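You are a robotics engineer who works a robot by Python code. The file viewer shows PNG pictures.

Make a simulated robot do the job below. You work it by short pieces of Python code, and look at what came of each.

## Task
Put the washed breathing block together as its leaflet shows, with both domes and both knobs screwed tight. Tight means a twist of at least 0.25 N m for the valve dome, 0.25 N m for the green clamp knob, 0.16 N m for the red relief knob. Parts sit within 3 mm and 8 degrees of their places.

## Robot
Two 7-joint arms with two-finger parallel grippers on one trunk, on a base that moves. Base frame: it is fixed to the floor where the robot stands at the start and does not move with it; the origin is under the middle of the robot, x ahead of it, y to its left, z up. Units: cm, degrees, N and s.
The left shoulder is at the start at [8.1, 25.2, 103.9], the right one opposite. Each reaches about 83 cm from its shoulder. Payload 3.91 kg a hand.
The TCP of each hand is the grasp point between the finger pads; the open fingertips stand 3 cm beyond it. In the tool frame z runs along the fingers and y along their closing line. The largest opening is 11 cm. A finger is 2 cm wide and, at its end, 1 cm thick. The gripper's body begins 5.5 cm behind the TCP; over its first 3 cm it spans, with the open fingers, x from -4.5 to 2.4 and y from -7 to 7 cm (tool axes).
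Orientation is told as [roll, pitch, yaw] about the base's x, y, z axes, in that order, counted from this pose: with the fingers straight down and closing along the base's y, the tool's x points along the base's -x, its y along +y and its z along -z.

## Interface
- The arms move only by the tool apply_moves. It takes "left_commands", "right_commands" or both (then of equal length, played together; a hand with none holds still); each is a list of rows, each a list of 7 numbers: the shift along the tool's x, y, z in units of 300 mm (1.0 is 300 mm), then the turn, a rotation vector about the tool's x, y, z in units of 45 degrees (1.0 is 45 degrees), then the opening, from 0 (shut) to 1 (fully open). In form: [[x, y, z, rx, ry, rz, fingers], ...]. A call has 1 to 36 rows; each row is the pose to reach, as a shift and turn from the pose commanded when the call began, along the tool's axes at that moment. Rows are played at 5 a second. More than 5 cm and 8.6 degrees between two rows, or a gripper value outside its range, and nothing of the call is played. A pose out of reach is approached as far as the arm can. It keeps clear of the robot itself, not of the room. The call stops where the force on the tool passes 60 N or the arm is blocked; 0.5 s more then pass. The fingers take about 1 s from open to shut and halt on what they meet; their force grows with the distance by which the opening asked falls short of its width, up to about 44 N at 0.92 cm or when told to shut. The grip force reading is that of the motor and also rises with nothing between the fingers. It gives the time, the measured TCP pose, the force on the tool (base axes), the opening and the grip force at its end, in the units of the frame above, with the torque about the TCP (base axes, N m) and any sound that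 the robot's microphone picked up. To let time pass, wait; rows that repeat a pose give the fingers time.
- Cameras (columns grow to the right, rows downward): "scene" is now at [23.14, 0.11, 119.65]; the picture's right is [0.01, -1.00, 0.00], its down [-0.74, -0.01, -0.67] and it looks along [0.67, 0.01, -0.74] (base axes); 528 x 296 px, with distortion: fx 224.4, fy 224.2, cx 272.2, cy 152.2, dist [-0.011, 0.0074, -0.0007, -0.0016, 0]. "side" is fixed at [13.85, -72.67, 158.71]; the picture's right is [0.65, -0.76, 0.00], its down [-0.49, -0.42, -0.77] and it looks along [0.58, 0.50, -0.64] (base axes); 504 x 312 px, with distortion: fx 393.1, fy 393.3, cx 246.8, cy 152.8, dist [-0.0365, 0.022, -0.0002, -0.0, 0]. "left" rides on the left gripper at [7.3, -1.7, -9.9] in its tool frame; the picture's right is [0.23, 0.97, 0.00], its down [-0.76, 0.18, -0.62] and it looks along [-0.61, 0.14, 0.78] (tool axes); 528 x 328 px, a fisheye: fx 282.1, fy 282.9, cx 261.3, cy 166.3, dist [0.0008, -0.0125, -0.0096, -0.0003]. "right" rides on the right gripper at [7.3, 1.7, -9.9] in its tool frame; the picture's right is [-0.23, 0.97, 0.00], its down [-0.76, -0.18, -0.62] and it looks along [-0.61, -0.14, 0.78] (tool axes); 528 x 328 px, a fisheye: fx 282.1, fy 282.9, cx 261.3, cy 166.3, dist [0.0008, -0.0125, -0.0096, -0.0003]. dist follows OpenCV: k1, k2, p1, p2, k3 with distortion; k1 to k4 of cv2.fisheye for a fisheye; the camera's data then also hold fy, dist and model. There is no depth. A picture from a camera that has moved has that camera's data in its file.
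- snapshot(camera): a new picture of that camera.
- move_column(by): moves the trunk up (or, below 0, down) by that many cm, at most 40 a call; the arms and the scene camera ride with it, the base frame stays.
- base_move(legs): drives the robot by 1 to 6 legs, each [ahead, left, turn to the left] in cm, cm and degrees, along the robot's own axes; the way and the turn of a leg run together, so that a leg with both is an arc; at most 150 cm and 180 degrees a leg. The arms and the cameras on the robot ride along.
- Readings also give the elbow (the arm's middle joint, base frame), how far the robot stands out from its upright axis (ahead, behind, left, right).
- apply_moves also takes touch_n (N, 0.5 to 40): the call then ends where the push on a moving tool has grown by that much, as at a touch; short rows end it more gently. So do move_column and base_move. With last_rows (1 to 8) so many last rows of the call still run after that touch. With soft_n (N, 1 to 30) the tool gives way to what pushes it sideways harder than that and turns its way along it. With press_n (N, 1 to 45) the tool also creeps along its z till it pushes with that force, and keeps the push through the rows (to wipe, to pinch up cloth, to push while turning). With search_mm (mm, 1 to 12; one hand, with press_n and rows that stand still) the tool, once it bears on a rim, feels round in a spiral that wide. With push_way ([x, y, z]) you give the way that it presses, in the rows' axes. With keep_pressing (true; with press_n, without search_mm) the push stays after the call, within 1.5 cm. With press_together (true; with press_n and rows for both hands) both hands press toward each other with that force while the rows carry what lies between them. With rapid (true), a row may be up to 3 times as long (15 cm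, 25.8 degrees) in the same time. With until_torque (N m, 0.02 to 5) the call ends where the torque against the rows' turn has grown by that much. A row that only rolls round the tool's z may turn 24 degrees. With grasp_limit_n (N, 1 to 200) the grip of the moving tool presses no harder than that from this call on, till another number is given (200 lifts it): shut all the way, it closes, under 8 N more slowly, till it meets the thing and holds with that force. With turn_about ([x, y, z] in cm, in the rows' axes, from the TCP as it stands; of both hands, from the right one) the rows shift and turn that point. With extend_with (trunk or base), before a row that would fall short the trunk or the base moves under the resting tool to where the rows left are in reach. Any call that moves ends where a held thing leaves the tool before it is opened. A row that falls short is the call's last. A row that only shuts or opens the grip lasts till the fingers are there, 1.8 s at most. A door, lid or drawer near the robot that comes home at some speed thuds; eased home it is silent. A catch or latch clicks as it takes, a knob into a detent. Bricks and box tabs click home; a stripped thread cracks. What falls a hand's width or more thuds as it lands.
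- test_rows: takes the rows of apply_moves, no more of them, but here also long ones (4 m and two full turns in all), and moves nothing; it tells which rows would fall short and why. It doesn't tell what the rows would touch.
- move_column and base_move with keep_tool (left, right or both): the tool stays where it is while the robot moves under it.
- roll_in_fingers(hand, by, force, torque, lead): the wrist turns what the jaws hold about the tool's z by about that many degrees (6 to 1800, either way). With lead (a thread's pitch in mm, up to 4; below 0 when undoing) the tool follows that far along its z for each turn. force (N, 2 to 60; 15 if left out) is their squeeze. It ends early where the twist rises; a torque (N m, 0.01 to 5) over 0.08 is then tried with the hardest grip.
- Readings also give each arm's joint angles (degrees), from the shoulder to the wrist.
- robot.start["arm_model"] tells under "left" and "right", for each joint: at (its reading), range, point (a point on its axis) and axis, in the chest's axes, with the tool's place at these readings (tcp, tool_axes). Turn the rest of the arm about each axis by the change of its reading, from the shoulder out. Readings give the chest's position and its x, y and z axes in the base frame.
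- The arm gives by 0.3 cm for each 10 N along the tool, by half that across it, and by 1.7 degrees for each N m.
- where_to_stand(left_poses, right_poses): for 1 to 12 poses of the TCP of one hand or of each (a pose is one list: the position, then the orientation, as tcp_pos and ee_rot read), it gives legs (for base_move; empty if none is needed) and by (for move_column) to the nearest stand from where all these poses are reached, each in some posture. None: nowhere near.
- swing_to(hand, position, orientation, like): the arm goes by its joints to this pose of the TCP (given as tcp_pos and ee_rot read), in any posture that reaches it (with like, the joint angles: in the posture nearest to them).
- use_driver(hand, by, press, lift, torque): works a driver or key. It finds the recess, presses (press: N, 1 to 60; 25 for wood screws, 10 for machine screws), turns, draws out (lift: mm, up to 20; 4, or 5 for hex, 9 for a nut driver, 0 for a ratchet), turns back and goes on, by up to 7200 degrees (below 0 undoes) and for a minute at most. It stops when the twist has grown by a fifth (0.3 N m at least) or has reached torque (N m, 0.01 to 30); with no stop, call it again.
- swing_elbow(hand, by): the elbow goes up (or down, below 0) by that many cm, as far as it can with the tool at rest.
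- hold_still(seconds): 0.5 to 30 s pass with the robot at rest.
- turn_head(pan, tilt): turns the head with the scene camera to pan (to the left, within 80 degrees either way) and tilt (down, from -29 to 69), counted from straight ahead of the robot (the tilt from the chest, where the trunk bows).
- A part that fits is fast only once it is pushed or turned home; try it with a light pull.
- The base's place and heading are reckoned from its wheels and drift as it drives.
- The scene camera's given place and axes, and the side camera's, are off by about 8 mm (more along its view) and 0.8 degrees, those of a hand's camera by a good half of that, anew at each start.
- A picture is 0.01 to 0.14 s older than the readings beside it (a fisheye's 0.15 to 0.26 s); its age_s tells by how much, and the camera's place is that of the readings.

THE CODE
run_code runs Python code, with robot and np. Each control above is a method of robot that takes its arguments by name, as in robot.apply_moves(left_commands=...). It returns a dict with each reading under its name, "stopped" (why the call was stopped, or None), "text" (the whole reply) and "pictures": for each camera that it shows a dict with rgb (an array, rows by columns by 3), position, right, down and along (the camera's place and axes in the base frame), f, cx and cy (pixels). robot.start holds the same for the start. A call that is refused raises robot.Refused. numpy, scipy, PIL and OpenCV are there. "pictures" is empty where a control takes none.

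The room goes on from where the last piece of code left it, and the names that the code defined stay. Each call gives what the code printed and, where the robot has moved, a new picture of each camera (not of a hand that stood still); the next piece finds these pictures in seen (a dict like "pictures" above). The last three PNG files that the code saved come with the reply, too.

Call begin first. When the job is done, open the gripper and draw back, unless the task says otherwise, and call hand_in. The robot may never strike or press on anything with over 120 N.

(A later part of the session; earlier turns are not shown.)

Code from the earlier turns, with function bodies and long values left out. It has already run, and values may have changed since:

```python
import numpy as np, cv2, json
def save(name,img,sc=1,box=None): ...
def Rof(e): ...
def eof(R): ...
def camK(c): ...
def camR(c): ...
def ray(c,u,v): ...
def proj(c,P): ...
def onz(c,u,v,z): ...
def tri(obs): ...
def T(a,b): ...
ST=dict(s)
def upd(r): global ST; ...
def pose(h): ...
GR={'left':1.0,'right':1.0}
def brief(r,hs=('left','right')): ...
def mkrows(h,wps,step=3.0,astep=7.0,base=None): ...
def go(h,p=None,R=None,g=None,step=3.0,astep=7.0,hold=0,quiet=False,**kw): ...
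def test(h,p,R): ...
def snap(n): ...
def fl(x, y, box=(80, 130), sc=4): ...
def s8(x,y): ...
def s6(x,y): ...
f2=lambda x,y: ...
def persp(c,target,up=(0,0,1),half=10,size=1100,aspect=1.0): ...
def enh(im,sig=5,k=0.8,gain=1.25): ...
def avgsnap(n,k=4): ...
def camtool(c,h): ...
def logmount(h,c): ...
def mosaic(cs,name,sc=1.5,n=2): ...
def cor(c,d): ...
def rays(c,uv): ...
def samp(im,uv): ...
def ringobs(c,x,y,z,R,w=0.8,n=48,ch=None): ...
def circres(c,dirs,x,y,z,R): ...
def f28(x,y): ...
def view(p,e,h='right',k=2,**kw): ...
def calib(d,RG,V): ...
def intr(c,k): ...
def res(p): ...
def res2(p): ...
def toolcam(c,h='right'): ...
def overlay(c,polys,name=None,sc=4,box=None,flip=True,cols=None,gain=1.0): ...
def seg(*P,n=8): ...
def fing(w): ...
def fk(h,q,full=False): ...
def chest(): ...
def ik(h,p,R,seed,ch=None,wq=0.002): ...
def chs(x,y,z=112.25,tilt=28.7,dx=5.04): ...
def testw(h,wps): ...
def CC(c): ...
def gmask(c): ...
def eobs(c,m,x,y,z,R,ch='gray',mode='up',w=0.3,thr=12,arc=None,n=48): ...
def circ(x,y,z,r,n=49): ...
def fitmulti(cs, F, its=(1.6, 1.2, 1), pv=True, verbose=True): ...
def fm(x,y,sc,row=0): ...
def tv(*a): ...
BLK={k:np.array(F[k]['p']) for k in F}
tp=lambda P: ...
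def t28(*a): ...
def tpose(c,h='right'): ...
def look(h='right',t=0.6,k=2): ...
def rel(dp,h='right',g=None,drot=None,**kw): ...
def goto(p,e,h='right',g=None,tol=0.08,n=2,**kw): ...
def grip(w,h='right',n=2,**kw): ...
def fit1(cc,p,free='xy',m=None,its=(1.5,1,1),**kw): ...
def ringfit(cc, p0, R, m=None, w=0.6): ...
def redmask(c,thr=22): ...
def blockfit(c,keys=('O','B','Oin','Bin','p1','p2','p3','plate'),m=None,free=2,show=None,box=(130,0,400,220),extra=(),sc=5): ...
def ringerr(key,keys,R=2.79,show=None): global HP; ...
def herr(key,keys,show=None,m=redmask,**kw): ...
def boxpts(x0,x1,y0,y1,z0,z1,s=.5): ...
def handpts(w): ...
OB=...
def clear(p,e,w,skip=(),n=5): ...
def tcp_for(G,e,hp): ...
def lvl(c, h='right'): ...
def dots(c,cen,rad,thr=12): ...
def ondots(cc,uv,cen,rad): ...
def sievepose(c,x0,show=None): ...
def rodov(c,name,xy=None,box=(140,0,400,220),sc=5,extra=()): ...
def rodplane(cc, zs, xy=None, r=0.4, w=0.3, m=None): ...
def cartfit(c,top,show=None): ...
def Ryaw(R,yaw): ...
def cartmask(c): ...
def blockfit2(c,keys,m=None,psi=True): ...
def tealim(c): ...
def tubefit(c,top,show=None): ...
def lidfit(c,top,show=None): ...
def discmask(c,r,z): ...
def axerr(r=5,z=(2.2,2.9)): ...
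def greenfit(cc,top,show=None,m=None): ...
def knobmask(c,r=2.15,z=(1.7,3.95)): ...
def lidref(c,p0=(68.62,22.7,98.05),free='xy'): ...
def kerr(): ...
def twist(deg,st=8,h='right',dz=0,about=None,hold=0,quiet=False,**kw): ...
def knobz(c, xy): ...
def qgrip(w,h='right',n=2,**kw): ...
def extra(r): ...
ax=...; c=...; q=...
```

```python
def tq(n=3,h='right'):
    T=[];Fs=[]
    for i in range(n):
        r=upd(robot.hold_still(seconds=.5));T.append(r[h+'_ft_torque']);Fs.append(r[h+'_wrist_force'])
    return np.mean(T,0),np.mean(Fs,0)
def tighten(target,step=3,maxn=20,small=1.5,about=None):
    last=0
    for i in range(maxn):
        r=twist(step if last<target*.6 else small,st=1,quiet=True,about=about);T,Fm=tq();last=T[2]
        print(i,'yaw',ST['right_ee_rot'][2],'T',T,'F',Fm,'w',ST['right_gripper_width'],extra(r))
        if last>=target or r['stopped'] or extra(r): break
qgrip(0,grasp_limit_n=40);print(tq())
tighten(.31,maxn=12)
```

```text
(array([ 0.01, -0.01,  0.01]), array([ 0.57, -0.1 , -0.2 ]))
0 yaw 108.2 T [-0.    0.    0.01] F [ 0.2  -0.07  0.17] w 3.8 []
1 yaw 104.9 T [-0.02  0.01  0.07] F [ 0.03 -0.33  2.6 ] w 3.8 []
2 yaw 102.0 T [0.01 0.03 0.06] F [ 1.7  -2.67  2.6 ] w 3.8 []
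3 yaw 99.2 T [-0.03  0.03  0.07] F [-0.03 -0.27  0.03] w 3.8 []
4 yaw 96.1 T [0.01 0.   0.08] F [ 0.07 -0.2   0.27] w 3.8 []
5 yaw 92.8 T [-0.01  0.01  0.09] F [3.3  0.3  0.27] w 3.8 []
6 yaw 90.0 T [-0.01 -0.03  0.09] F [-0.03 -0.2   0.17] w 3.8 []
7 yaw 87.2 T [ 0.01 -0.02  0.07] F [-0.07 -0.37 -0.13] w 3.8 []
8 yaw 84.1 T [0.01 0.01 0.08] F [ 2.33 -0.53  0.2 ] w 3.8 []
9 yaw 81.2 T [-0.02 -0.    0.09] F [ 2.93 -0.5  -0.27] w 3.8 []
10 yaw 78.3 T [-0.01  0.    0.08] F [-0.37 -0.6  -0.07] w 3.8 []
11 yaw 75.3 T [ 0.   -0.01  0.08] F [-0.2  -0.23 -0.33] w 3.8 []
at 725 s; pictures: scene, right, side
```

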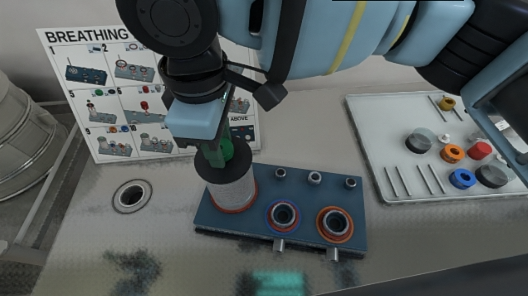

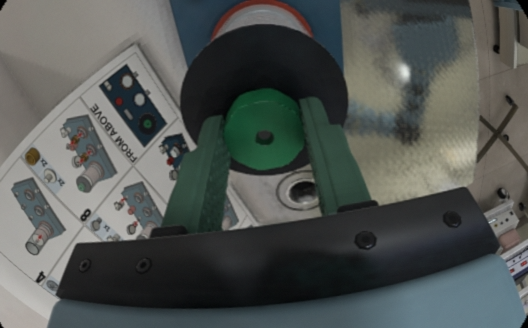

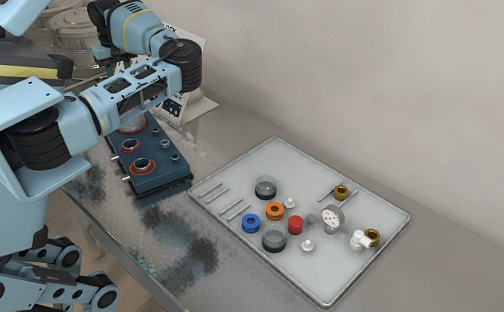

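```python
def tighten(target,step=6,maxn=20,about=None,n=2,knee=.13,mid=3,small=1.5,**kw):
    last=0
    for i in range(maxn):
        d_=step if last<knee else (mid if last<target-.06 else small)
        r=twist(d_,st=1.5,quiet=True,about=about,**kw);T,Fm=tq(n if last<target-.1 else 4);last=T[2]
        print(i,'yaw',ST['right_ee_rot'][2],'z',ST['right_tcp_pos'][2],'T',T,'F',Fm,'w',ST['right_gripper_width'],extra(r))
        if last>=target or r['stopped'] or extra(r): break
tighten(.31,maxn=20)
```

```text
0 yaw 69.1 z 102.36 T [-0.02  0.02  0.08] F [ 0.1  -0.25  2.5 ] w 3.8 []
1 yaw 63.4 z 102.36 T [-0.02  0.    0.12] F [-2.1   0.05  2.5 ] w 3.8 []
2 yaw 57.4 z 102.36 T [-0.01 -0.03  0.1 ] F [-3.45  0.05  2.9 ] w 3.8 []
3 yaw 51.1 z 102.36 T [-0.03 -0.01  0.15] F [-3.5   0.2   2.65] w 3.8 []
4 yaw 48.2 z 102.36 T [-0.28  0.    0.15] F [-0.45  1.2   2.95] w 3.8 []
5 yaw 45.4 z 102.36 T [-0.32 -0.21  0.12] F [-0.9   0.9   0.35] w 3.8 []
6 yaw 39.1 z 102.3 T [-0.32 -0.04  0.14] F [-1.85  1.15 -0.4 ] w 3.8 []
7 yaw 36.5 z 102.3 T [-0.37 -0.21  0.13] F [-0.15  1.65  0.05] w 3.8 []
8 yaw 33.3 z 102.3 T [-0.32 -0.02  0.12] F [-0.75 -2.    0.05] w 3.8 []
9 yaw 27.2 z 102.3 T [-0.32  0.04  0.15] F [-2.95  1.1   0.05] w 3.8 []
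10 yaw 24.2 z 102.3 T [-0.27  0.07  0.16] F [-2.7  0.4 -0.6] w 3.8 []
11 yaw 21.4 z 102.3 T [-0.28  0.05  0.16] F [-2.2   0.85  0.15] w 3.8 []
12 yaw 18.3 z 102.3 T [-0.26  0.04  0.15] F [-2.5   1.25 -0.25] w 3.8 []
13 yaw 15.3 z 102.3 T [-0.29  0.03  0.16] F [-3.15  0.7   0.45] w 3.8 []
14 yaw 12.4 z 102.3 T [-0.3   0.07  0.15] F [0.05 0.85 0.  ] w 3.8 []
15 yaw 9.4 z 102.3 T [-0.29  0.09  0.16] F [0.45 2.   0.3 ] w 3.79 []
16 yaw 6.2 z 102.3 T [-0.24  0.07  0.18] F [-0.3  -2.05  0.05] w 3.79 []
17 yaw 3.3 z 102.3 T [-0.26  0.08  0.17] F [-0.1  -2.45 -0.05] w 3.79 []
18 yaw 0.4 z 102.3 T [-0.28  0.05  0.18] F [-2.35  0.4  -0.6 ] w 3.8 []
19 yaw -2.5 z 102.3 T [-0.3   0.09  0.18] F [-1.35  3.    0.25] w 3.8 []
at 761 s; pictures: scene, right, side
```

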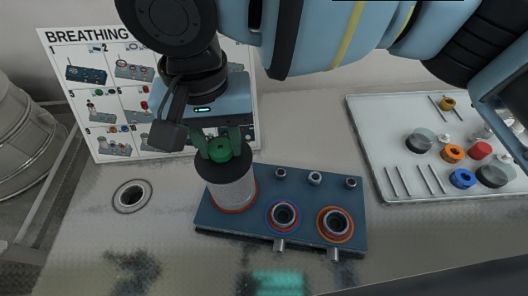

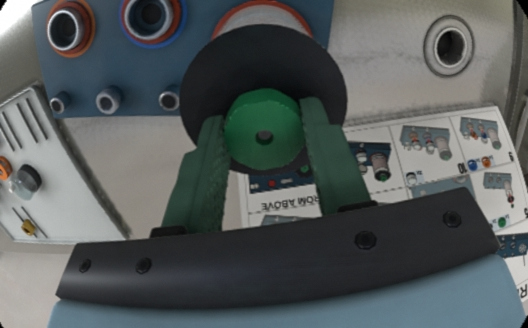

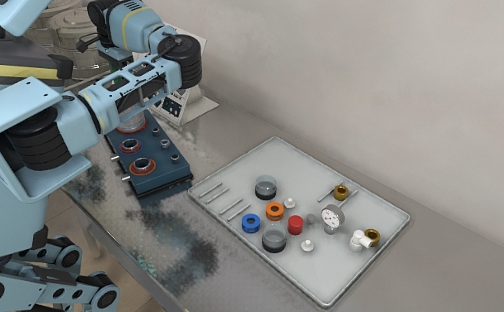

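```python
import inspect
print(OB); print(BLK); print(pose('right'))
```

```text
{'dome1': (76.2, -26.8, 3.1, 84.8), 'dome2': (64.1, -39.05, 3.1, 84.8), 'orange': (71.55, -33.48, 2.35, 82.8), 'blue': (64.45, -31.4, 2.35, 82.8), 'red': (70.9, -40.46, 1.8, 83.9), 'green': (81.87, -43.75, 1.92, 82.7), 'brass1': (88.57, -43.19, 1.88, 82.85), 'brass2': (80.02, -56.74, 1.88, 82.85), 'disc1': (76.6, -34.7, 1.5, 82.7), 'disc2': (68.4, -46.2, 1.5, 82.7), 'poppet': (75.1, -42.2, 1.1, 82.9), 'elbow': (76.1, -55.2, 1.5, 85.8), 'elbows': (76.0, -57.2, 1.2, 85.8), 'gauge': (76.6, -47.5, 2.8, 88.3), 'rod': (68.6, 22.58, 0.4, 100.6), 'plate': (68.6, 22.58, 4.1, 86.05), 'B': (61.53, 13.27, 2.45, 86.05), 'O': (58.3, 3.39, 2.45, 86.05), 'p1': (70.48, 12.1, 1.1, 86.85), 'p2': (68.19, 5.04, 1.35, 86.9), 'p3': (65.76, -2.25, 1.1, 86.85), 'can': (68.62, 22.6, 4.85, 98.6)}
{'O': array([58.29,  3.39, 84.81,  3.47]), 'B': array([61.52, 13.27, 84.84,  3.47]), 'Oin': array([58.32,  3.38, 86.03,  1.97]), 'Bin': array([61.54, 13.27, 86.06,  1.95]), 'p1': array([70.48, 12.1 , 86.82,  0.76]), 'p3': array([65.76, -2.25, 86.82,  0.78]), 'p2': array([68.19,  5.04, 86.91,  0.84]), 'plate': array([68.62, 22.59, 85.92,  4.1 ])}
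(array([ 68.71,  22.74, 102.3 ]), array([[-1.  ,  0.04,  0.  ],
       [ 0.04,  1.  ,  0.  ],
       [ 0.  ,  0.  , -1.  ]]))
at 761 s; pictures: none, as the robot has not moved
```

```python
print(tq(3))
qgrip(5.0);print(tq(2))
r=twist(-2.5-160,st=20,quiet=True);c=look();print(c['tcp'],eof(c['R']),c['F'],c['T'],ST['right_joint angles'])
q=lidref(c);ax=q[:2]+0.04*(-c['R'][:2,0]);print(ax,knobz(c,ax))
overlay(CC(c),[circ(*q),circ(*ax,100.7,1.9),circ(*ax,100.7,.44)],'a.png',3,(100,0,430,300),gain=1.4)
```

```text
(array([-0.28,  0.11,  0.13]), array([-1.6 ,  2.63, -0.2 ]))
(array([-0.01,  0.  ,  0.02]), array([-0.1,  0.4, -0.4]))
[ 68.58  22.51 102.32] [ -0.43   0.2  159.27] [0.2 0.2 0.2] [0.01 0.01 0.  ] [117.5, 7.7, -78.9, 100.3, 92.7, -100.5, -66.3]
lid [68.59 22.54 98.05  4.78] 35 0.55
[68.55 22.56] [ 68.59  22.62 100.77]
at 767 s; pictures: scene, right, side, a.png
```

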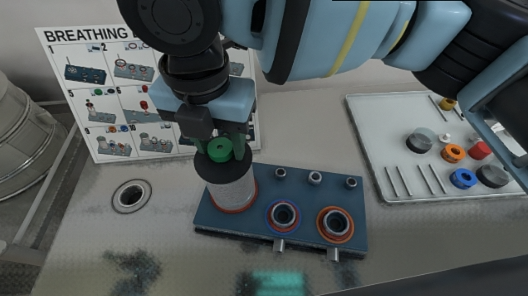

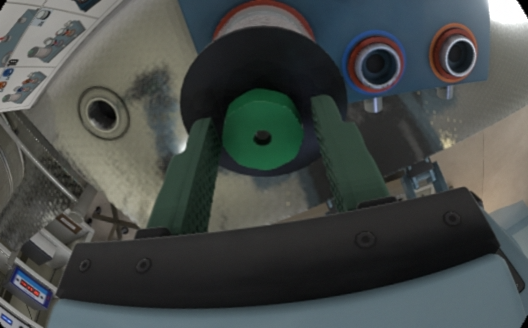

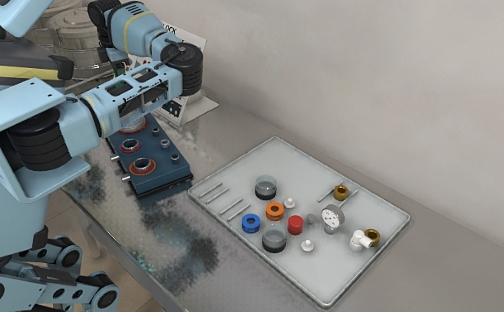

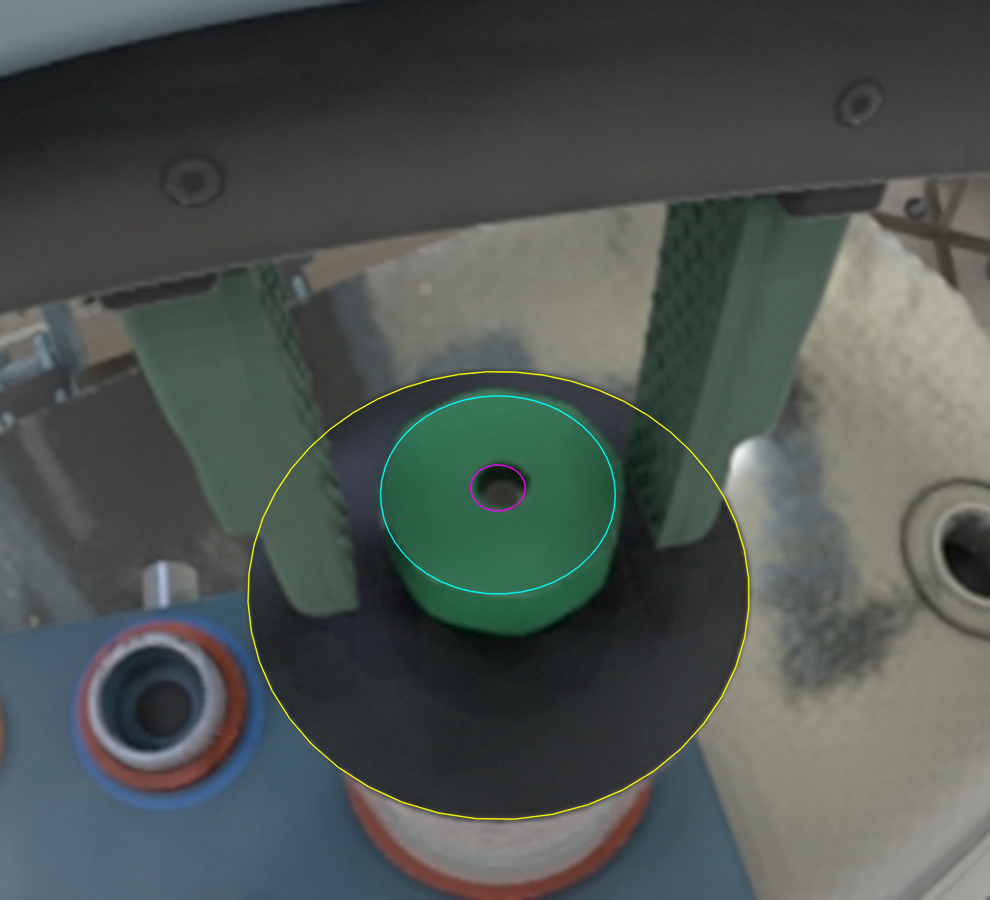

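```python
c=goto(np.array([68.59,22.61,102.3]),(0,0,160))
qgrip(0,grasp_limit_n=40);print(tq(3),ST['right_gripper_width'])
tighten(.30,step=8,maxn=14,knee=.24,mid=6,small=5)
```

```text
at [ 68.68  22.63 102.44] [  0.03   0.13 160.11] F [1.1 0.1 0.1] w 4.99 q [117.6, 7.2, -78.8, 99.4, 93.1, -101.0, -67.2]
(array([ 0.,  0., -0.]), array([-0.17,  0.03,  0.43])) 3.88
0 yaw 152.4 z 102.44 T [ 0.01 -0.01  0.22] F [ 0.2  -3.2   3.05] w 3.88 []
1 yaw 144.5 z 102.44 T [-0.02 -0.01  0.18] F [-0.28 -3.53  0.1 ] w 3.83 []
2 yaw 136.5 z 102.44 T [-0.17  0.06  0.2 ] F [-1.9  -5.1  -0.45] w 3.78 []
3 yaw 128.4 z 102.43 T [ 0.01 -0.02  0.21] F [-0.62 -5.3   0.15] w 3.77 []
4 yaw 120.4 z 102.43 T [-0.23  0.05  0.2 ] F [-0.68 -4.65 -0.33] w 3.77 []
5 yaw 112.5 z 102.43 T [-0.04 -0.04  0.25] F [-2.9  -2.25 -0.8 ] w 3.74 []
6 yaw 107.4 z 102.43 T [ 0.01 -0.03  0.21] F [-1.73 -5.67  0.57] w 3.74 []
7 yaw 100.8 z 102.39 T [-0.08 -0.03  0.98] F [-2.3  -2.15  0.1 ] w 3.81 []
at 797 s; pictures: scene, right, side
```

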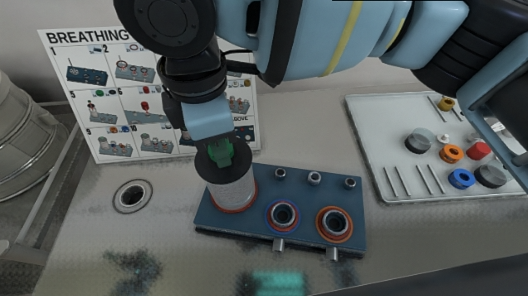

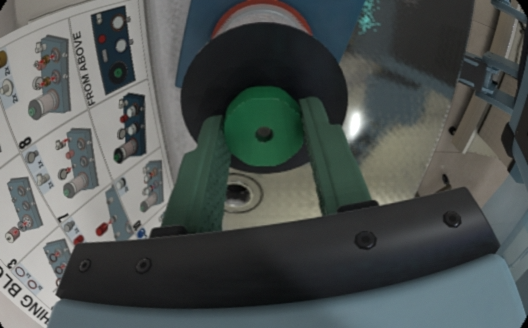

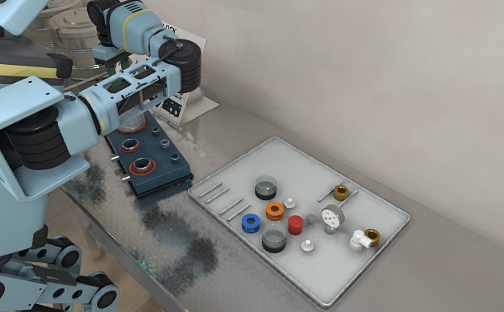

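```python
r=upd(robot.hold_still(seconds=.5));print(r['text'])
r=qgrip(5.2);print(extra(r),tq(2))
c=look();q=lidref(c);ax=q[:2]+0.04*(-c['R'][:2,0]);print(c['tcp'],ax,knobz(c,ax))
overlay(CC(c),[circ(*q),circ(*ax,100.7,1.9),circ(*ax,100.7,.44)],'a.png',3,(100,0,430,300),gain=1.4)
```

```text
clock: 797.2
left_tcp_pos: [69.46, 65.83, 116.62]
left_ee_rot: [0.6, -6.2, -11.8]
left_wrist_force: [-0.4, -0.8, 0.5]
left_mean force: [-0.13, 0.12, -0.24]
left_ft_torque: [-0.02, -0.01, -0.02]
left_gripper_width: 11.02
left_grip_force: 0.1
left_joint angles: [157.2, 76.7, -101.2, 100.9, -76.7, 110.6, -165.9]
left_elbow: [41.44, 75.66, 121.1]
right_tcp_pos: [68.59, 22.76, 102.39]
right_ee_rot: [0.1, 0.2, 100.8]
right_wrist_force: [-2.9, -2.1, 0.1]
right_mean force: [-2.11, -1.53, -0.09]
right_ft_torque: [-0.07, -0.08, 0.98]
right_gripper_width: 3.81
right_grip_force: 44.0
right_joint angles: [117.9, 7.2, -80.3, 99.3, 93.5, -99.7, -8.2]
right_elbow: [66.95, -7.45, 116.03]
trunk travel left (down, up): [-40.7, 10.8]
robot x, y, heading: [27.32, 18.83, 0.1]
stands out: [47.2, 28.8, 63.4, 32.4]
chest position: [31.84, 18.79, 115.48]
chest axes: [[0.899, 0.0022, -0.4379], [-0.0024, 1.0, 0.0002], [0.4379, 0.0009, 0.899]]
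head pan, tilt: [-10.0, 54.9]
[] (array([-0.02, -0.01,  0.01]), array([-0.2 , -0.1 ,  0.35]))
lid [68.56 22.51 98.05  4.78] 33 0.49
[ 68.72  22.67 102.44] [68.55 22.55] [ 68.6   22.55 100.85]
at 800 s; pictures: scene, right, side, a.png
```

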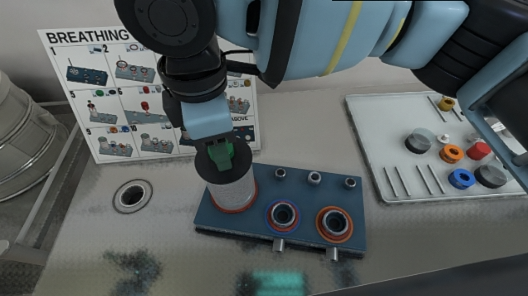

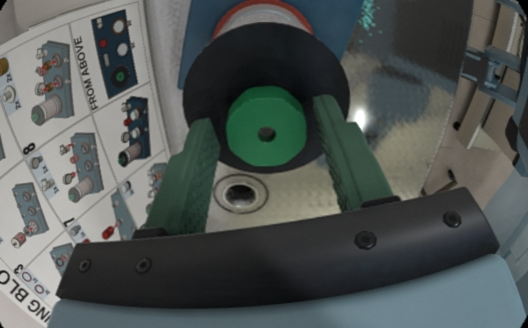

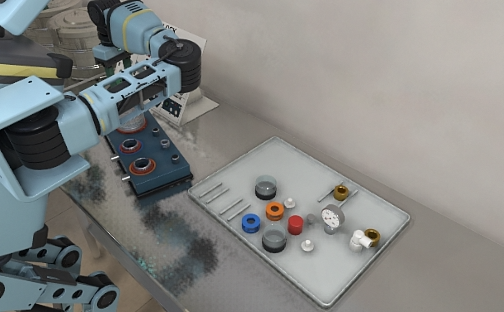

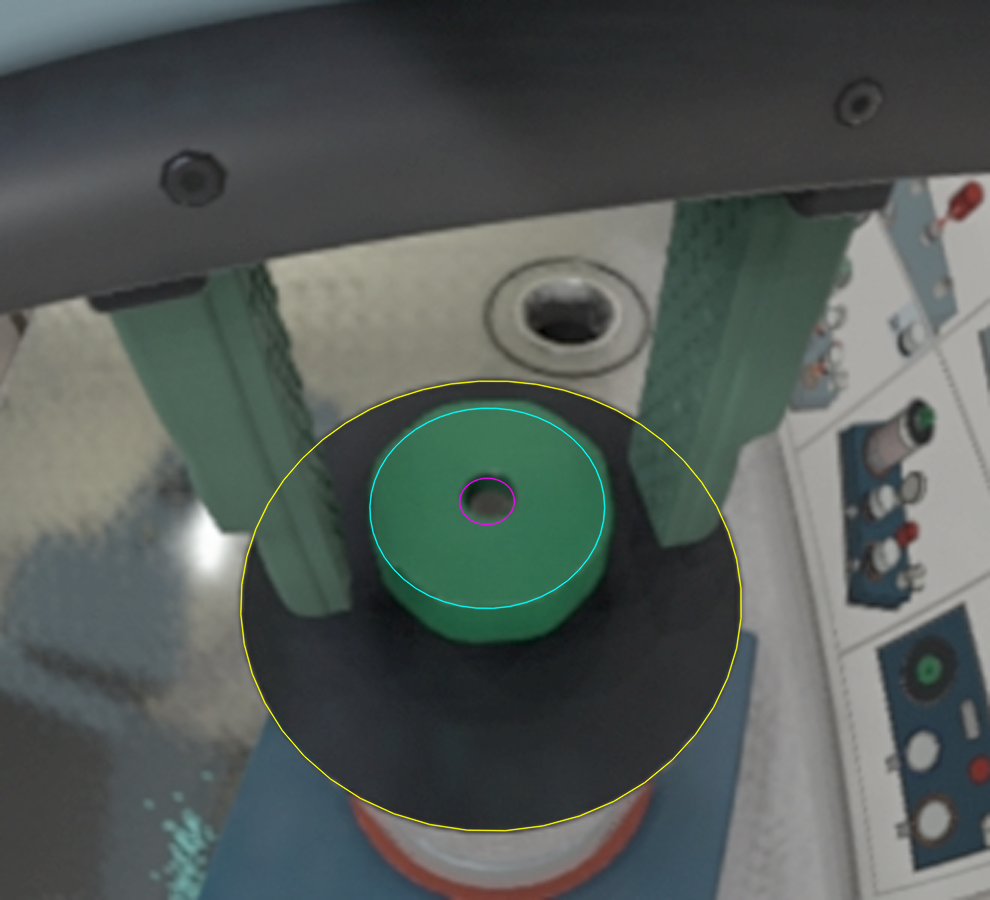

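```python
rel((0,0,7),quiet=True)
OB.pop('green',None);OB['green']=(68.62,22.6,1.95,100.85)
go('right',np.array([68.,12,109.]),(0,0,90),quiet=True)
r=upd(robot.base_move(legs=[[1,-14,0]]));print(r['text'])
```

```text
clock: 804.3
left_tcp_pos: [70.53, 51.63, 116.57]
left_ee_rot: [0.6, -6.2, -11.8]
left_wrist_force: [-0.4, -0.7, -0.2]
left_ft_torque: [0.04, 0.01, 0.04]
left_gripper_width: 11.02
left_grip_force: 0.0
left_joint angles: [157.1, 76.7, -101.3, 101.0, -76.8, 110.5, -165.9]
left_elbow: [42.71, 61.4, 121.18]
right_tcp_pos: [69.21, -2.18, 109.11]
right_ee_rot: [0.0, -0.2, 89.8]
right_wrist_force: [0.0, 1.1, 0.2]
right_ft_torque: [0.01, 0.0, 0.01]
right_gripper_width: 5.18
right_grip_force: 0.0
right_joint angles: [123.8, 24.5, -74.8, 111.0, 103.9, -104.3, -0.4]
right_elbow: [66.02, -31.81, 119.82]
trunk travel left (down, up): [-40.9, 10.5]
robot x, y, heading: [28.98, 4.57, 0.3]
stands out: [46.1, 28.7, 63.4, 43.0]
chest position: [33.1, 4.52, 115.52]
chest axes: [[0.8997, 0.0026, -0.4364], [-0.0028, 1.0, 0.0004], [0.4364, 0.0009, 0.8997]]
head pan, tilt: [-10.0, 54.9]
at 804 s; pictures: scene, right, left, side
```

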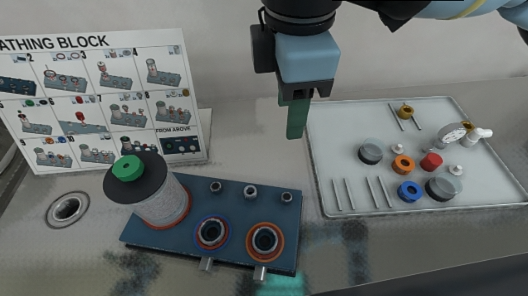

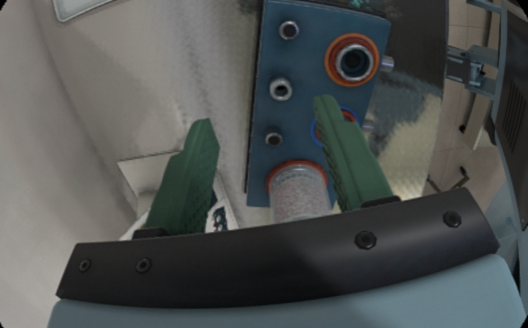

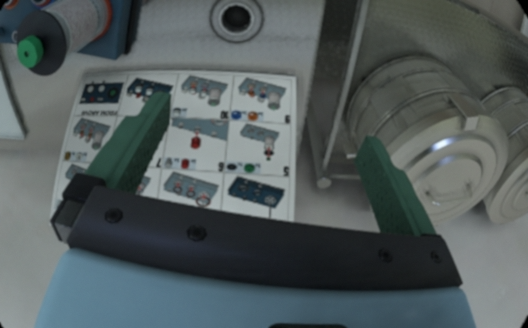

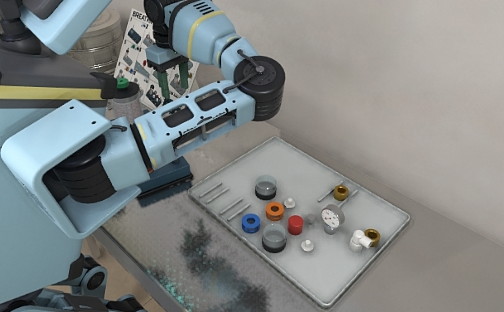

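```python
for yaw in range(-60,181,15):
    print(yaw,clear(np.array([75.1,-42.2,84.2]),(0,0,yaw),3.6,skip=('poppet',),n=3))
for yaw in (-30,0,30,132):
    print(yaw,testw('right',[((72,-20,104),(0,0,(yaw+90)/2)),((75.1,-42.2,94),(0,0,yaw)),((75.1,-42.2,84.2),(0,0,yaw))]))
```

```text
-60 [(0.77, 'f-', 'red'), (1.28, 'carr', 'gauge'), (1.41, 'palm', 'gauge')]
-45 [(0.74, 'carr', 'gauge'), (0.92, 'f-', 'gauge'), (1.33, 'f-', 'red')]
-30 [(0.07, 'f-', 'gauge'), (0.2, 'carr', 'gauge'), (1.4, 'palm', 'gauge')]
-15 [(-0.68, 'f-', 'gauge'), (0.2, 'carr', 'gauge'), (1.4, 'palm', 'gauge')]
0 [(-0.96, 'f-', 'gauge'), (0.2, 'carr', 'gauge'), (1.33, 'f+', 'red')]
15 [(-0.79, 'f-', 'gauge'), (0.2, 'carr', 'gauge'), (0.77, 'f+', 'red')]
30 [(-0.94, 'f-', 'gauge'), (0.12, 'f+', 'red'), (0.2, 'carr', 'gauge')]
45 [(-0.74, 'f-', 'gauge'), (-0.26, 'f+', 'red'), (0.2, 'carr', 'gauge')]
60 [(-0.14, 'f+', 'red'), (-0.02, 'f-', 'gauge'), (0.2, 'carr', 'gauge')]
75 [(-0.14, 'f+', 'red'), (0.67, 'carr', 'gauge'), (0.83, 'f-', 'gauge')]
90 [(-0.26, 'f+', 'red'), (1.23, 'carr', 'gauge'), (1.4, 'palm', 'gauge')]
105 [(0.12, 'f+', 'red'), (1.43, 'palm', 'gauge'), (1.76, 'carr', 'gauge')]
120 [(0.77, 'f+', 'red'), (1.28, 'carr', 'gauge'), (1.41, 'palm', 'gauge')]
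135 [(0.74, 'carr', 'gauge'), (0.92, 'f+', 'gauge'), (1.33, 'f+', 'red')]
150 [(0.07, 'f+', 'gauge'), (0.2, 'carr', 'gauge'), (1.4, 'palm', 'gauge')]
165 [(-0.68, 'f+', 'gauge'), (0.2, 'carr', 'gauge'), (1.4, 'palm', 'gauge')]
180 [(-0.96, 'f+', 'gauge'), (0.2, 'carr', 'gauge'), (1.33, 'f-', 'red')]
-30 every row is in reach
0 every row is in reach
30 every row is in reach
132 every row is in reach
at 804 s; pictures: scene, side
```

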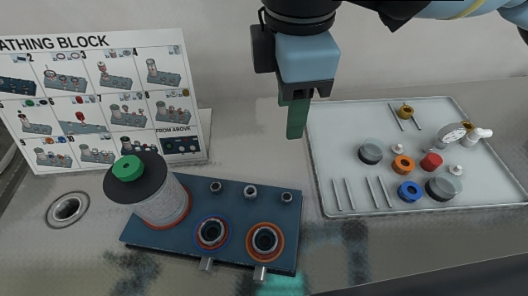

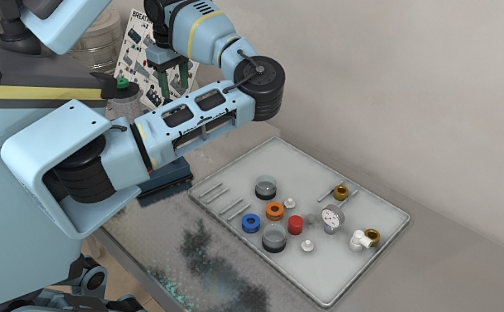

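```python
go('right',np.array([72,-22,103.]),(0,0,60),g=3.8/11,quiet=True)
ca=goto(np.array([75.1,-41.5,93.]),(0,0,30))
cb=goto(np.array([75.1,-42.2,93.]),(0,0,-57))
P=[circ(75.1,-42.2,82.9,1.0),circ(70.87,-40.46,83.88,1.8)]
overlay(CC(ca),P,'a.png',4,(140,0,400,200),gain=1.3)
overlay(CC(cb),P,'b.png',4,(140,0,400,200),gain=1.3)
```

```text
at [ 75.15 -41.56  92.85] [-0.01 -0.37 29.95] F [-0.1  0.4 -0.7] w 3.79 q [106.5, 75.5, -84.2, 100.9, 87.2, -87.1, -4.5]
at [ 75.1  -42.25  93.01] [  0.17   0.22 -56.79] F [ 0.8 -0.2 -0.1] w 3.79 q [107.0, 76.0, -84.0, 100.1, 87.7, -87.7, 81.1]
at 817 s; pictures: scene, right, side, a.png, b.png
```

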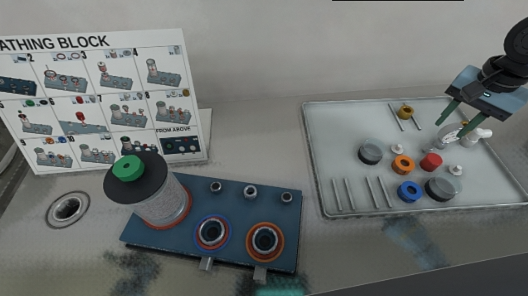

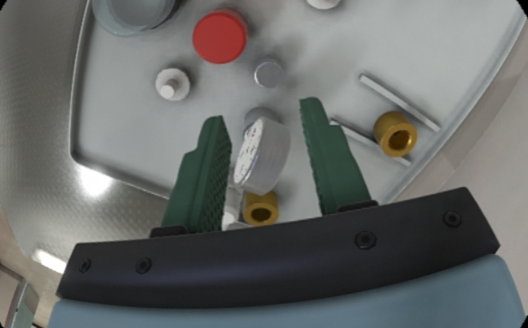

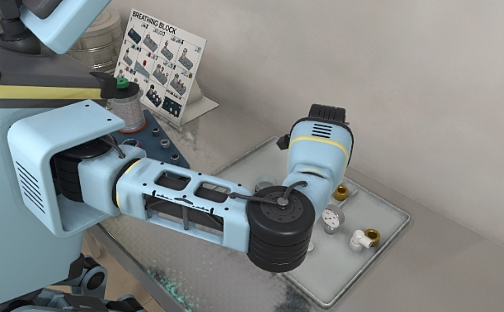

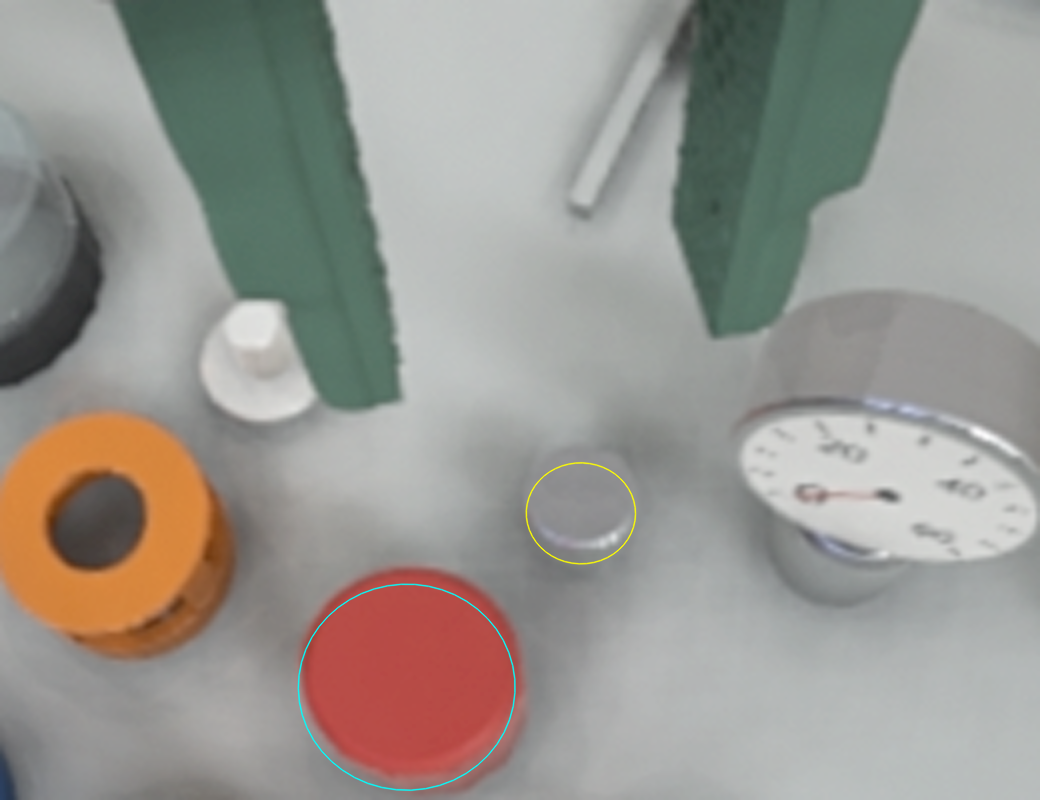

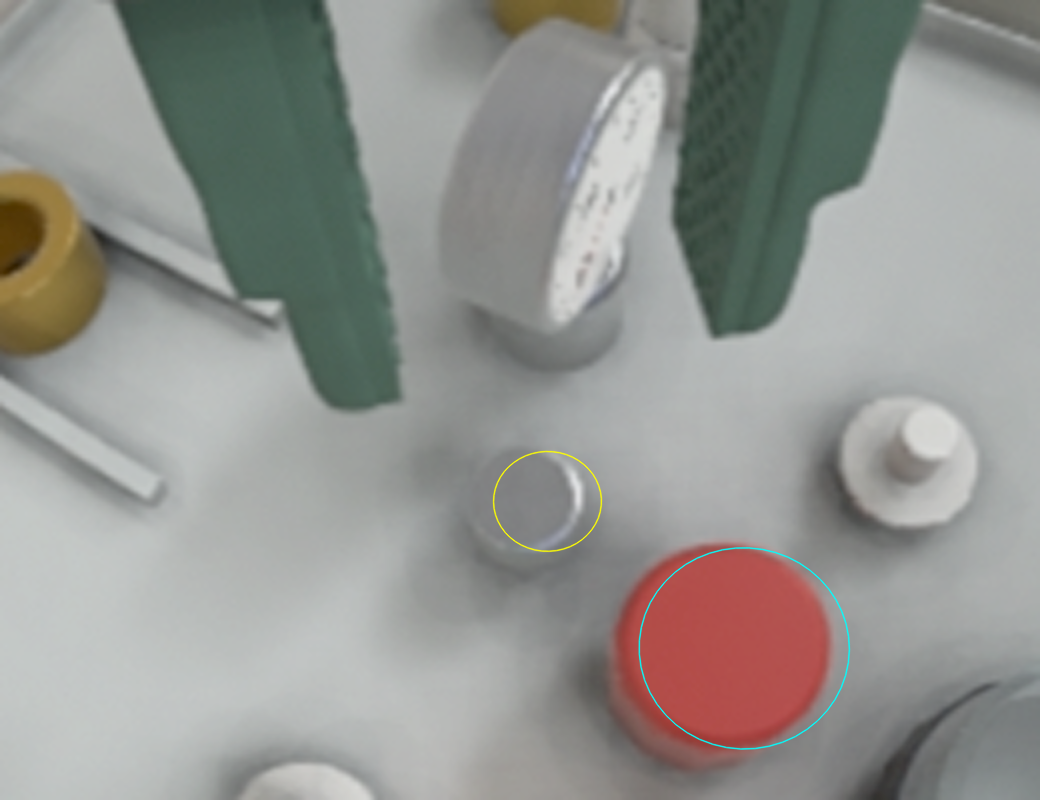

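```python
def crop(c,P,rad,sc=10,stretch=True,polys=(),flip=True):
    cc=CC(c);u,v=proj(cc,np.array([P],float))[0];u,v=int(round(u)),int(round(v))
    box=(max(u-rad,0),max(v-rad,0),u+rad,v+rad);c2=dict(cc)
    if stretch:
        im=cc['rgb'].astype(float);sub=im[box[1]:box[3],box[0]:box[2]];lo,hi=np.percentile(sub,3),np.percentile(sub,99.5)
        c2['rgb']=np.clip((im-lo)/(hi-lo)*255,0,255).astype(np.uint8)
    o=overlay(c2,list(polys),None,sc,box,flip=flip);out=np.zeros((2*rad*sc,2*rad*sc,3),np.uint8);out[:o.shape[0],:o.shape[1]]=o;return out
save('a.png',np.hstack([crop(c,(75.35,-42.1,82.5),26) for c in (ca,cb)]))
for c in (ca,cb): print(fit1(CC(c),[71.1,-40.3,83.8,1.8],'xy',m=gmask(c),ch='red',mode='down',w=.4,arc=(100,180)))
```

```text
(array([ 71.17, -40.39,  83.8 ,   1.8 ]), 22, 0.22)
(array([ 71.19, -40.46,  83.8 ,   1.8 ]), 21, 0.16)
at 817 s; pictures: a.png
```

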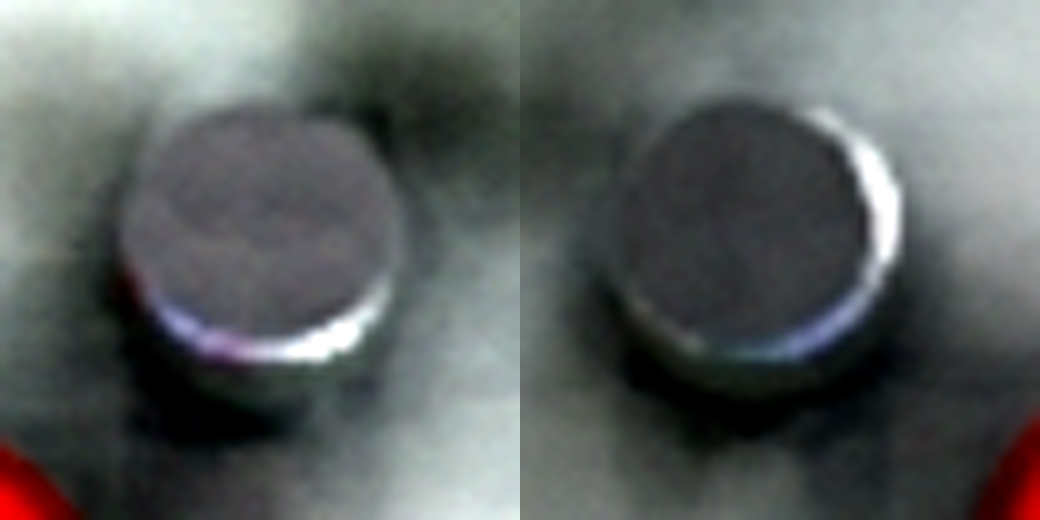

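```python
e=(0,0,-125);R=Rof(e);print(R)
G=np.array([75.38,-42.15,82]);p=G+R@np.array([10.5,3.2,0]);p[2]=87.2;print(p,clear(p,e,5.))
print(testw('right',[((p[0],p[1],93),e),(p,e)]))
go('right',np.array([p[0],p[1],93]),e,g=6/11,quiet=True)
cc_=goto(p,e);cc_=look(k=4)
save('a.png',np.hstack([crop(cc_,(75.38,-42.15,82),26),crop(cc_,(75.38,-42.15,82),26,polys=[circ(75.38,-42.15,82.9,1),circ(75.38,-42.15,80.5,.6)])]))
```

```text
[[ 0.57  0.82  0.  ]
 [ 0.82 -0.57  0.  ]
 [ 0.    0.   -1.  ]]
[ 84.02 -35.38  87.2 ] [(2.9, 'f-', 'disc1'), (3.79, 'f+', 'brass1'), (4.82, 'f-', 'dome1'), (6.81, 'f-', 'orange'), (7.77, 'carr', 'dome1')]
every row is in reach
at [ 84.09 -35.38  87.26] [   0.04    0.18 -124.77] F [0.7 0.9 0.6] w 6.01 q [104.6, 56.2, -87.9, 83.0, 84.8, -82.0, 152.0]
at 824 s; pictures: scene, right, side, a.png
```

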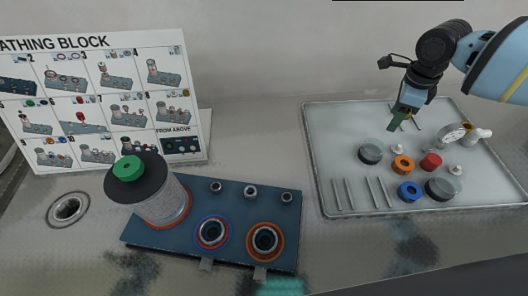

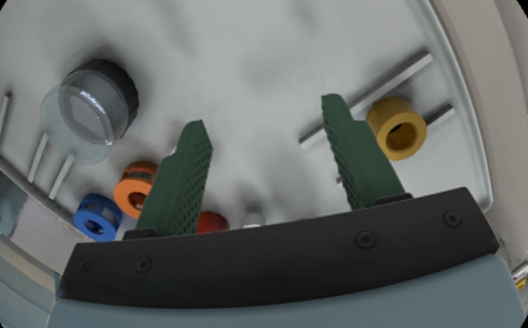

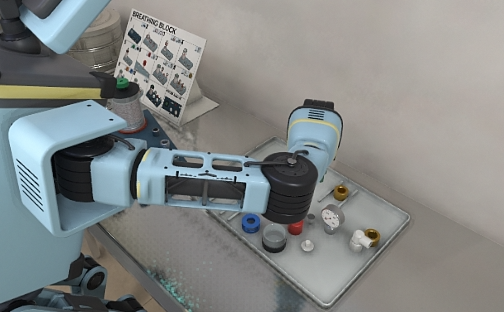

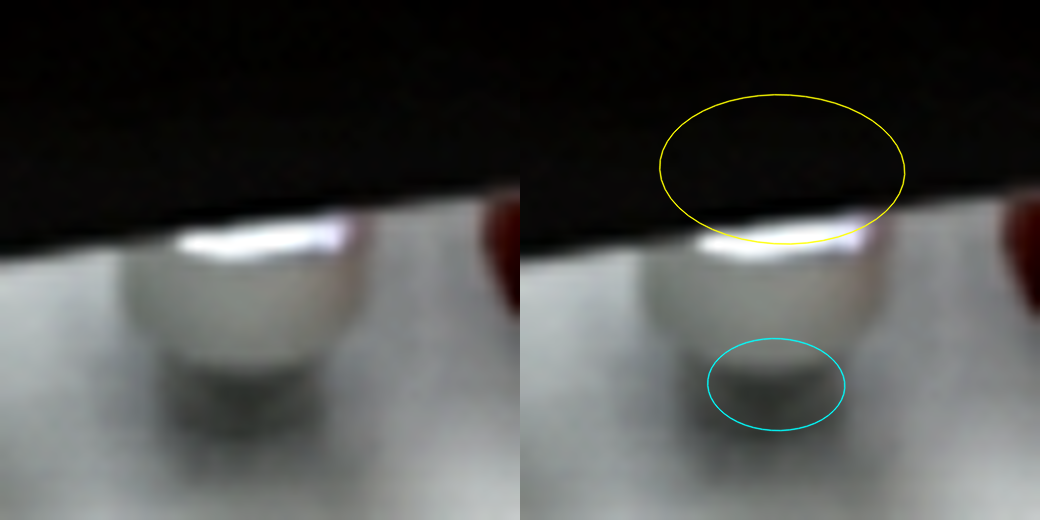

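```python
p=G+R@np.array([6.8,1.8,0]);p[2]=87.2;print(p,clear(p,e,6.))
cc_=goto(p,e);cc_=look(k=4)
x,y=75.45,-42.27
save('a.png',np.hstack([crop(cc_,(x,y,82),26),crop(cc_,(x,y,82),26,polys=[circ(x,y,82.85,1),circ(x,y,81.5,1),circ(x,y,80.5,.7)])]))
save('b.png',np.hstack([crop(c,(x,y,82.5),26,polys=[circ(x,y,82.85,1),circ(x,y,81.5,1)]) for c in (ca,cb)]))
```

```text
[ 80.75 -37.61  87.2 ] [(1.5, 'f-', 'disc1'), (3.84, 'f-', 'orange'), (3.91, 'f+', 'brass1'), (4.78, 'f-', 'dome1'), (5.15, 'f-', 'poppet')]
at [ 80.72 -37.62  87.26] [   0.11    0.22 -124.76] F [1.  0.1 1. ] w 6.01 q [103.2, 62.9, -87.2, 89.7, 84.3, -81.3, 152.0]
at 830 s; pictures: scene, right, side, a.png, b.png
```

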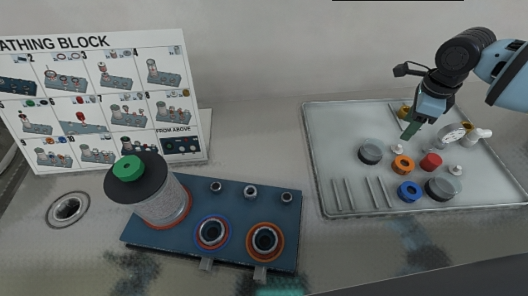

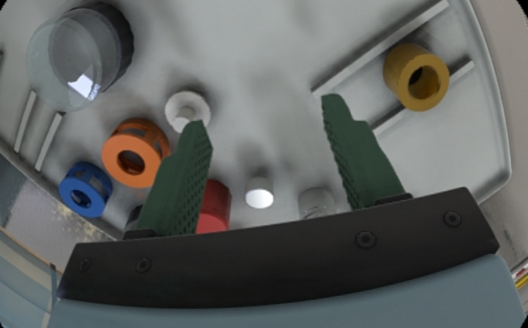

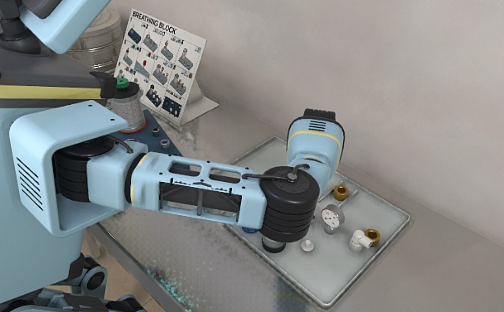

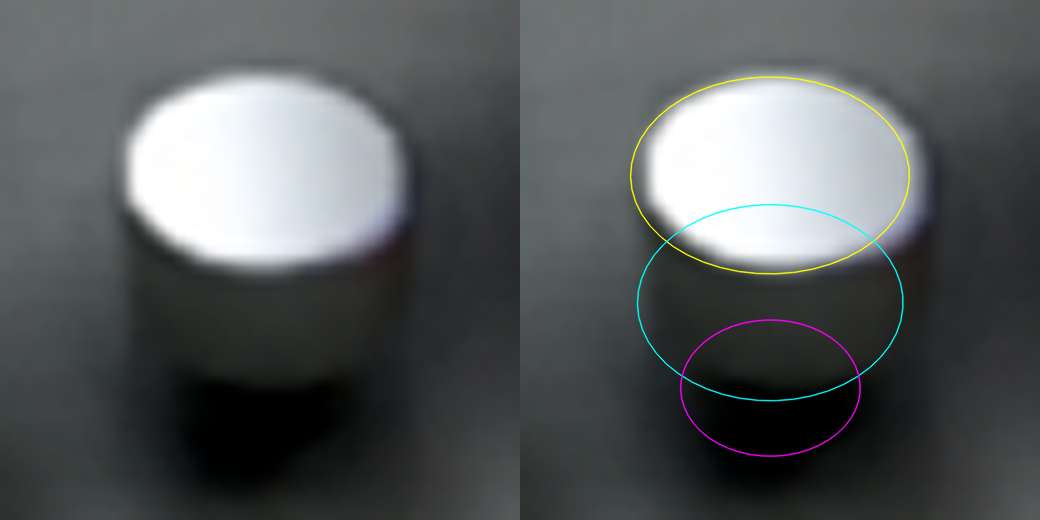

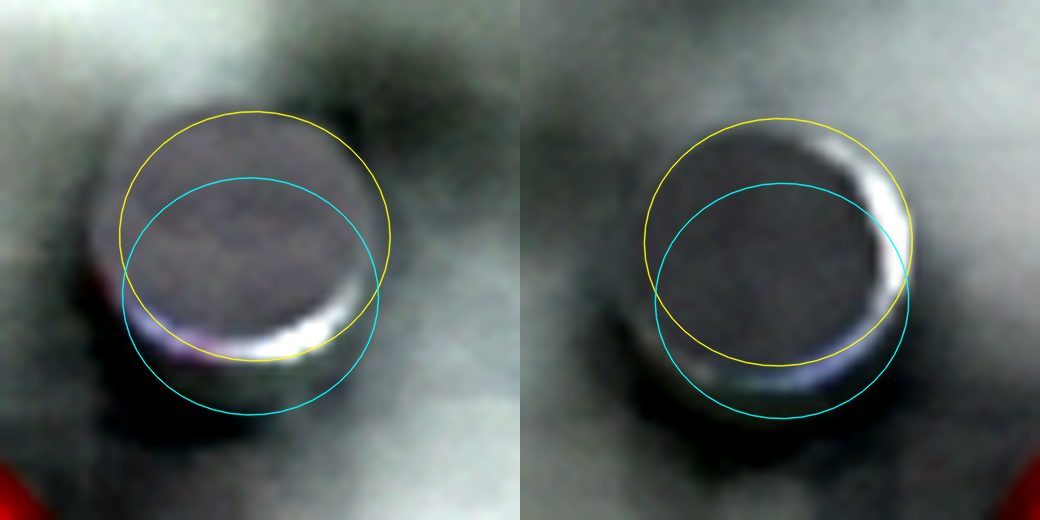

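```python
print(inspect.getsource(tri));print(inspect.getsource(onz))
obs=[]
for c,ref,d in ((ca,(x,y,82.85),(-18,-5)),(cb,(x,y,82.85),(-14,9)),(cc_,(x,y,82.85),(18,-2))):
    cc=CC(c);uv=proj(cc,np.array([ref]))[0]-np.array(d)/10;obs.append((cc,uv));print(onz(cc,uv,82.8))
try: print(tri(obs))
except Exception as ex: print(ex)
```

```text
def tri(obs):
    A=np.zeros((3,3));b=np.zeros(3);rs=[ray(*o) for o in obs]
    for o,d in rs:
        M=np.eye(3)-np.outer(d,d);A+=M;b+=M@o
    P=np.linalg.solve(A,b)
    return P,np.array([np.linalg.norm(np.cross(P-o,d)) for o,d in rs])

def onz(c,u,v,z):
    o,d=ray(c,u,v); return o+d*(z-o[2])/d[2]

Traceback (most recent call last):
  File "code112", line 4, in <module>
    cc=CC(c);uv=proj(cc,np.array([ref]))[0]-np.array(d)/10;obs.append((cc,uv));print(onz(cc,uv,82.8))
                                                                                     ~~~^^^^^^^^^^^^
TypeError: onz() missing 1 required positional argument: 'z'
at 830 s; pictures: none, as the robot has not moved
```

```python
obs=[]
for c,ref,d in ((ca,(x,y,82.85),(-18,-5)),(cb,(x,y,82.85),(-14,9)),(cc_,(x,y,82.85),(18,-2))):
    cc=CC(c);uv=proj(cc,np.array([ref]))[0]-np.array(d)/10;obs.append((cc,*uv));print(onz(cc,*uv,82.8))
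PP,er=tri(obs);print(PP,er)
for k in list(OB):
    if OB[k][1]<-20: OB[k]=(OB[k][0]+.3,OB[k][1]+.04,*OB[k][2:])
for yaw in (-70,-65,-60,-55,-50): print(yaw,clear(np.array([*PP[:2],84.4]),(0,0,yaw),3.2,skip=('poppet',),n=3))
rel((0,0,5.5),quiet=True)
c=goto(np.array([*PP[:2],92.7]),(0,0,-56),g=3.3/11)
c=goto(np.array([*PP[:2],87]),(0,0,-56),step=1.5,touch_n=4)
save('a.png',np.hstack([crop(c,(*PP[:2],82.5),34,sc=8),crop(c,(*PP[:2],82.5),34,sc=8,polys=[circ(*PP[:2],82.8,1.05),circ(*PP[:2],81.6,1.05)])]))
```

```text
[ 75.47 -42.13  82.8 ]
[ 75.53 -42.18  82.8 ]
[ 75.31 -42.22  82.8 ]
[ 75.45 -42.13  82.96] [0.04 0.05 0.02]
-70 [(0.39, 'f-', 'red'), (1.61, 'carr', 'gauge'), (1.63, 'palm', 'gauge')]
-65 [(0.59, 'f-', 'red'), (1.45, 'carr', 'gauge'), (1.6, 'f-', 'gauge')]
-60 [(0.81, 'f-', 'red'), (1.31, 'carr', 'gauge'), (1.45, 'f-', 'gauge')]
-55 [(1.04, 'f-', 'red'), (1.18, 'carr', 'gauge'), (1.31, 'f-', 'gauge')]
-50 [(1.0, 'carr', 'gauge'), (1.12, 'f-', 'gauge'), (1.24, 'f-', 'red')]
at [ 75.46 -42.2   92.72] [  0.21  -0.19 -56.03] F [ 0.7 -0.6 -0.5] w 3.31 q [105.8, 75.3, -83.0, 99.4, 86.9, -87.5, 80.2]
at [ 75.35 -42.04  87.02] [  0.18  -0.08 -56.  ] F [0.  0.4 0.4] w 3.31 q [103.9, 74.3, -89.6, 98.4, 85.0, -79.2, 80.7]
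at 838 s; pictures: scene, right, side, a.png
```

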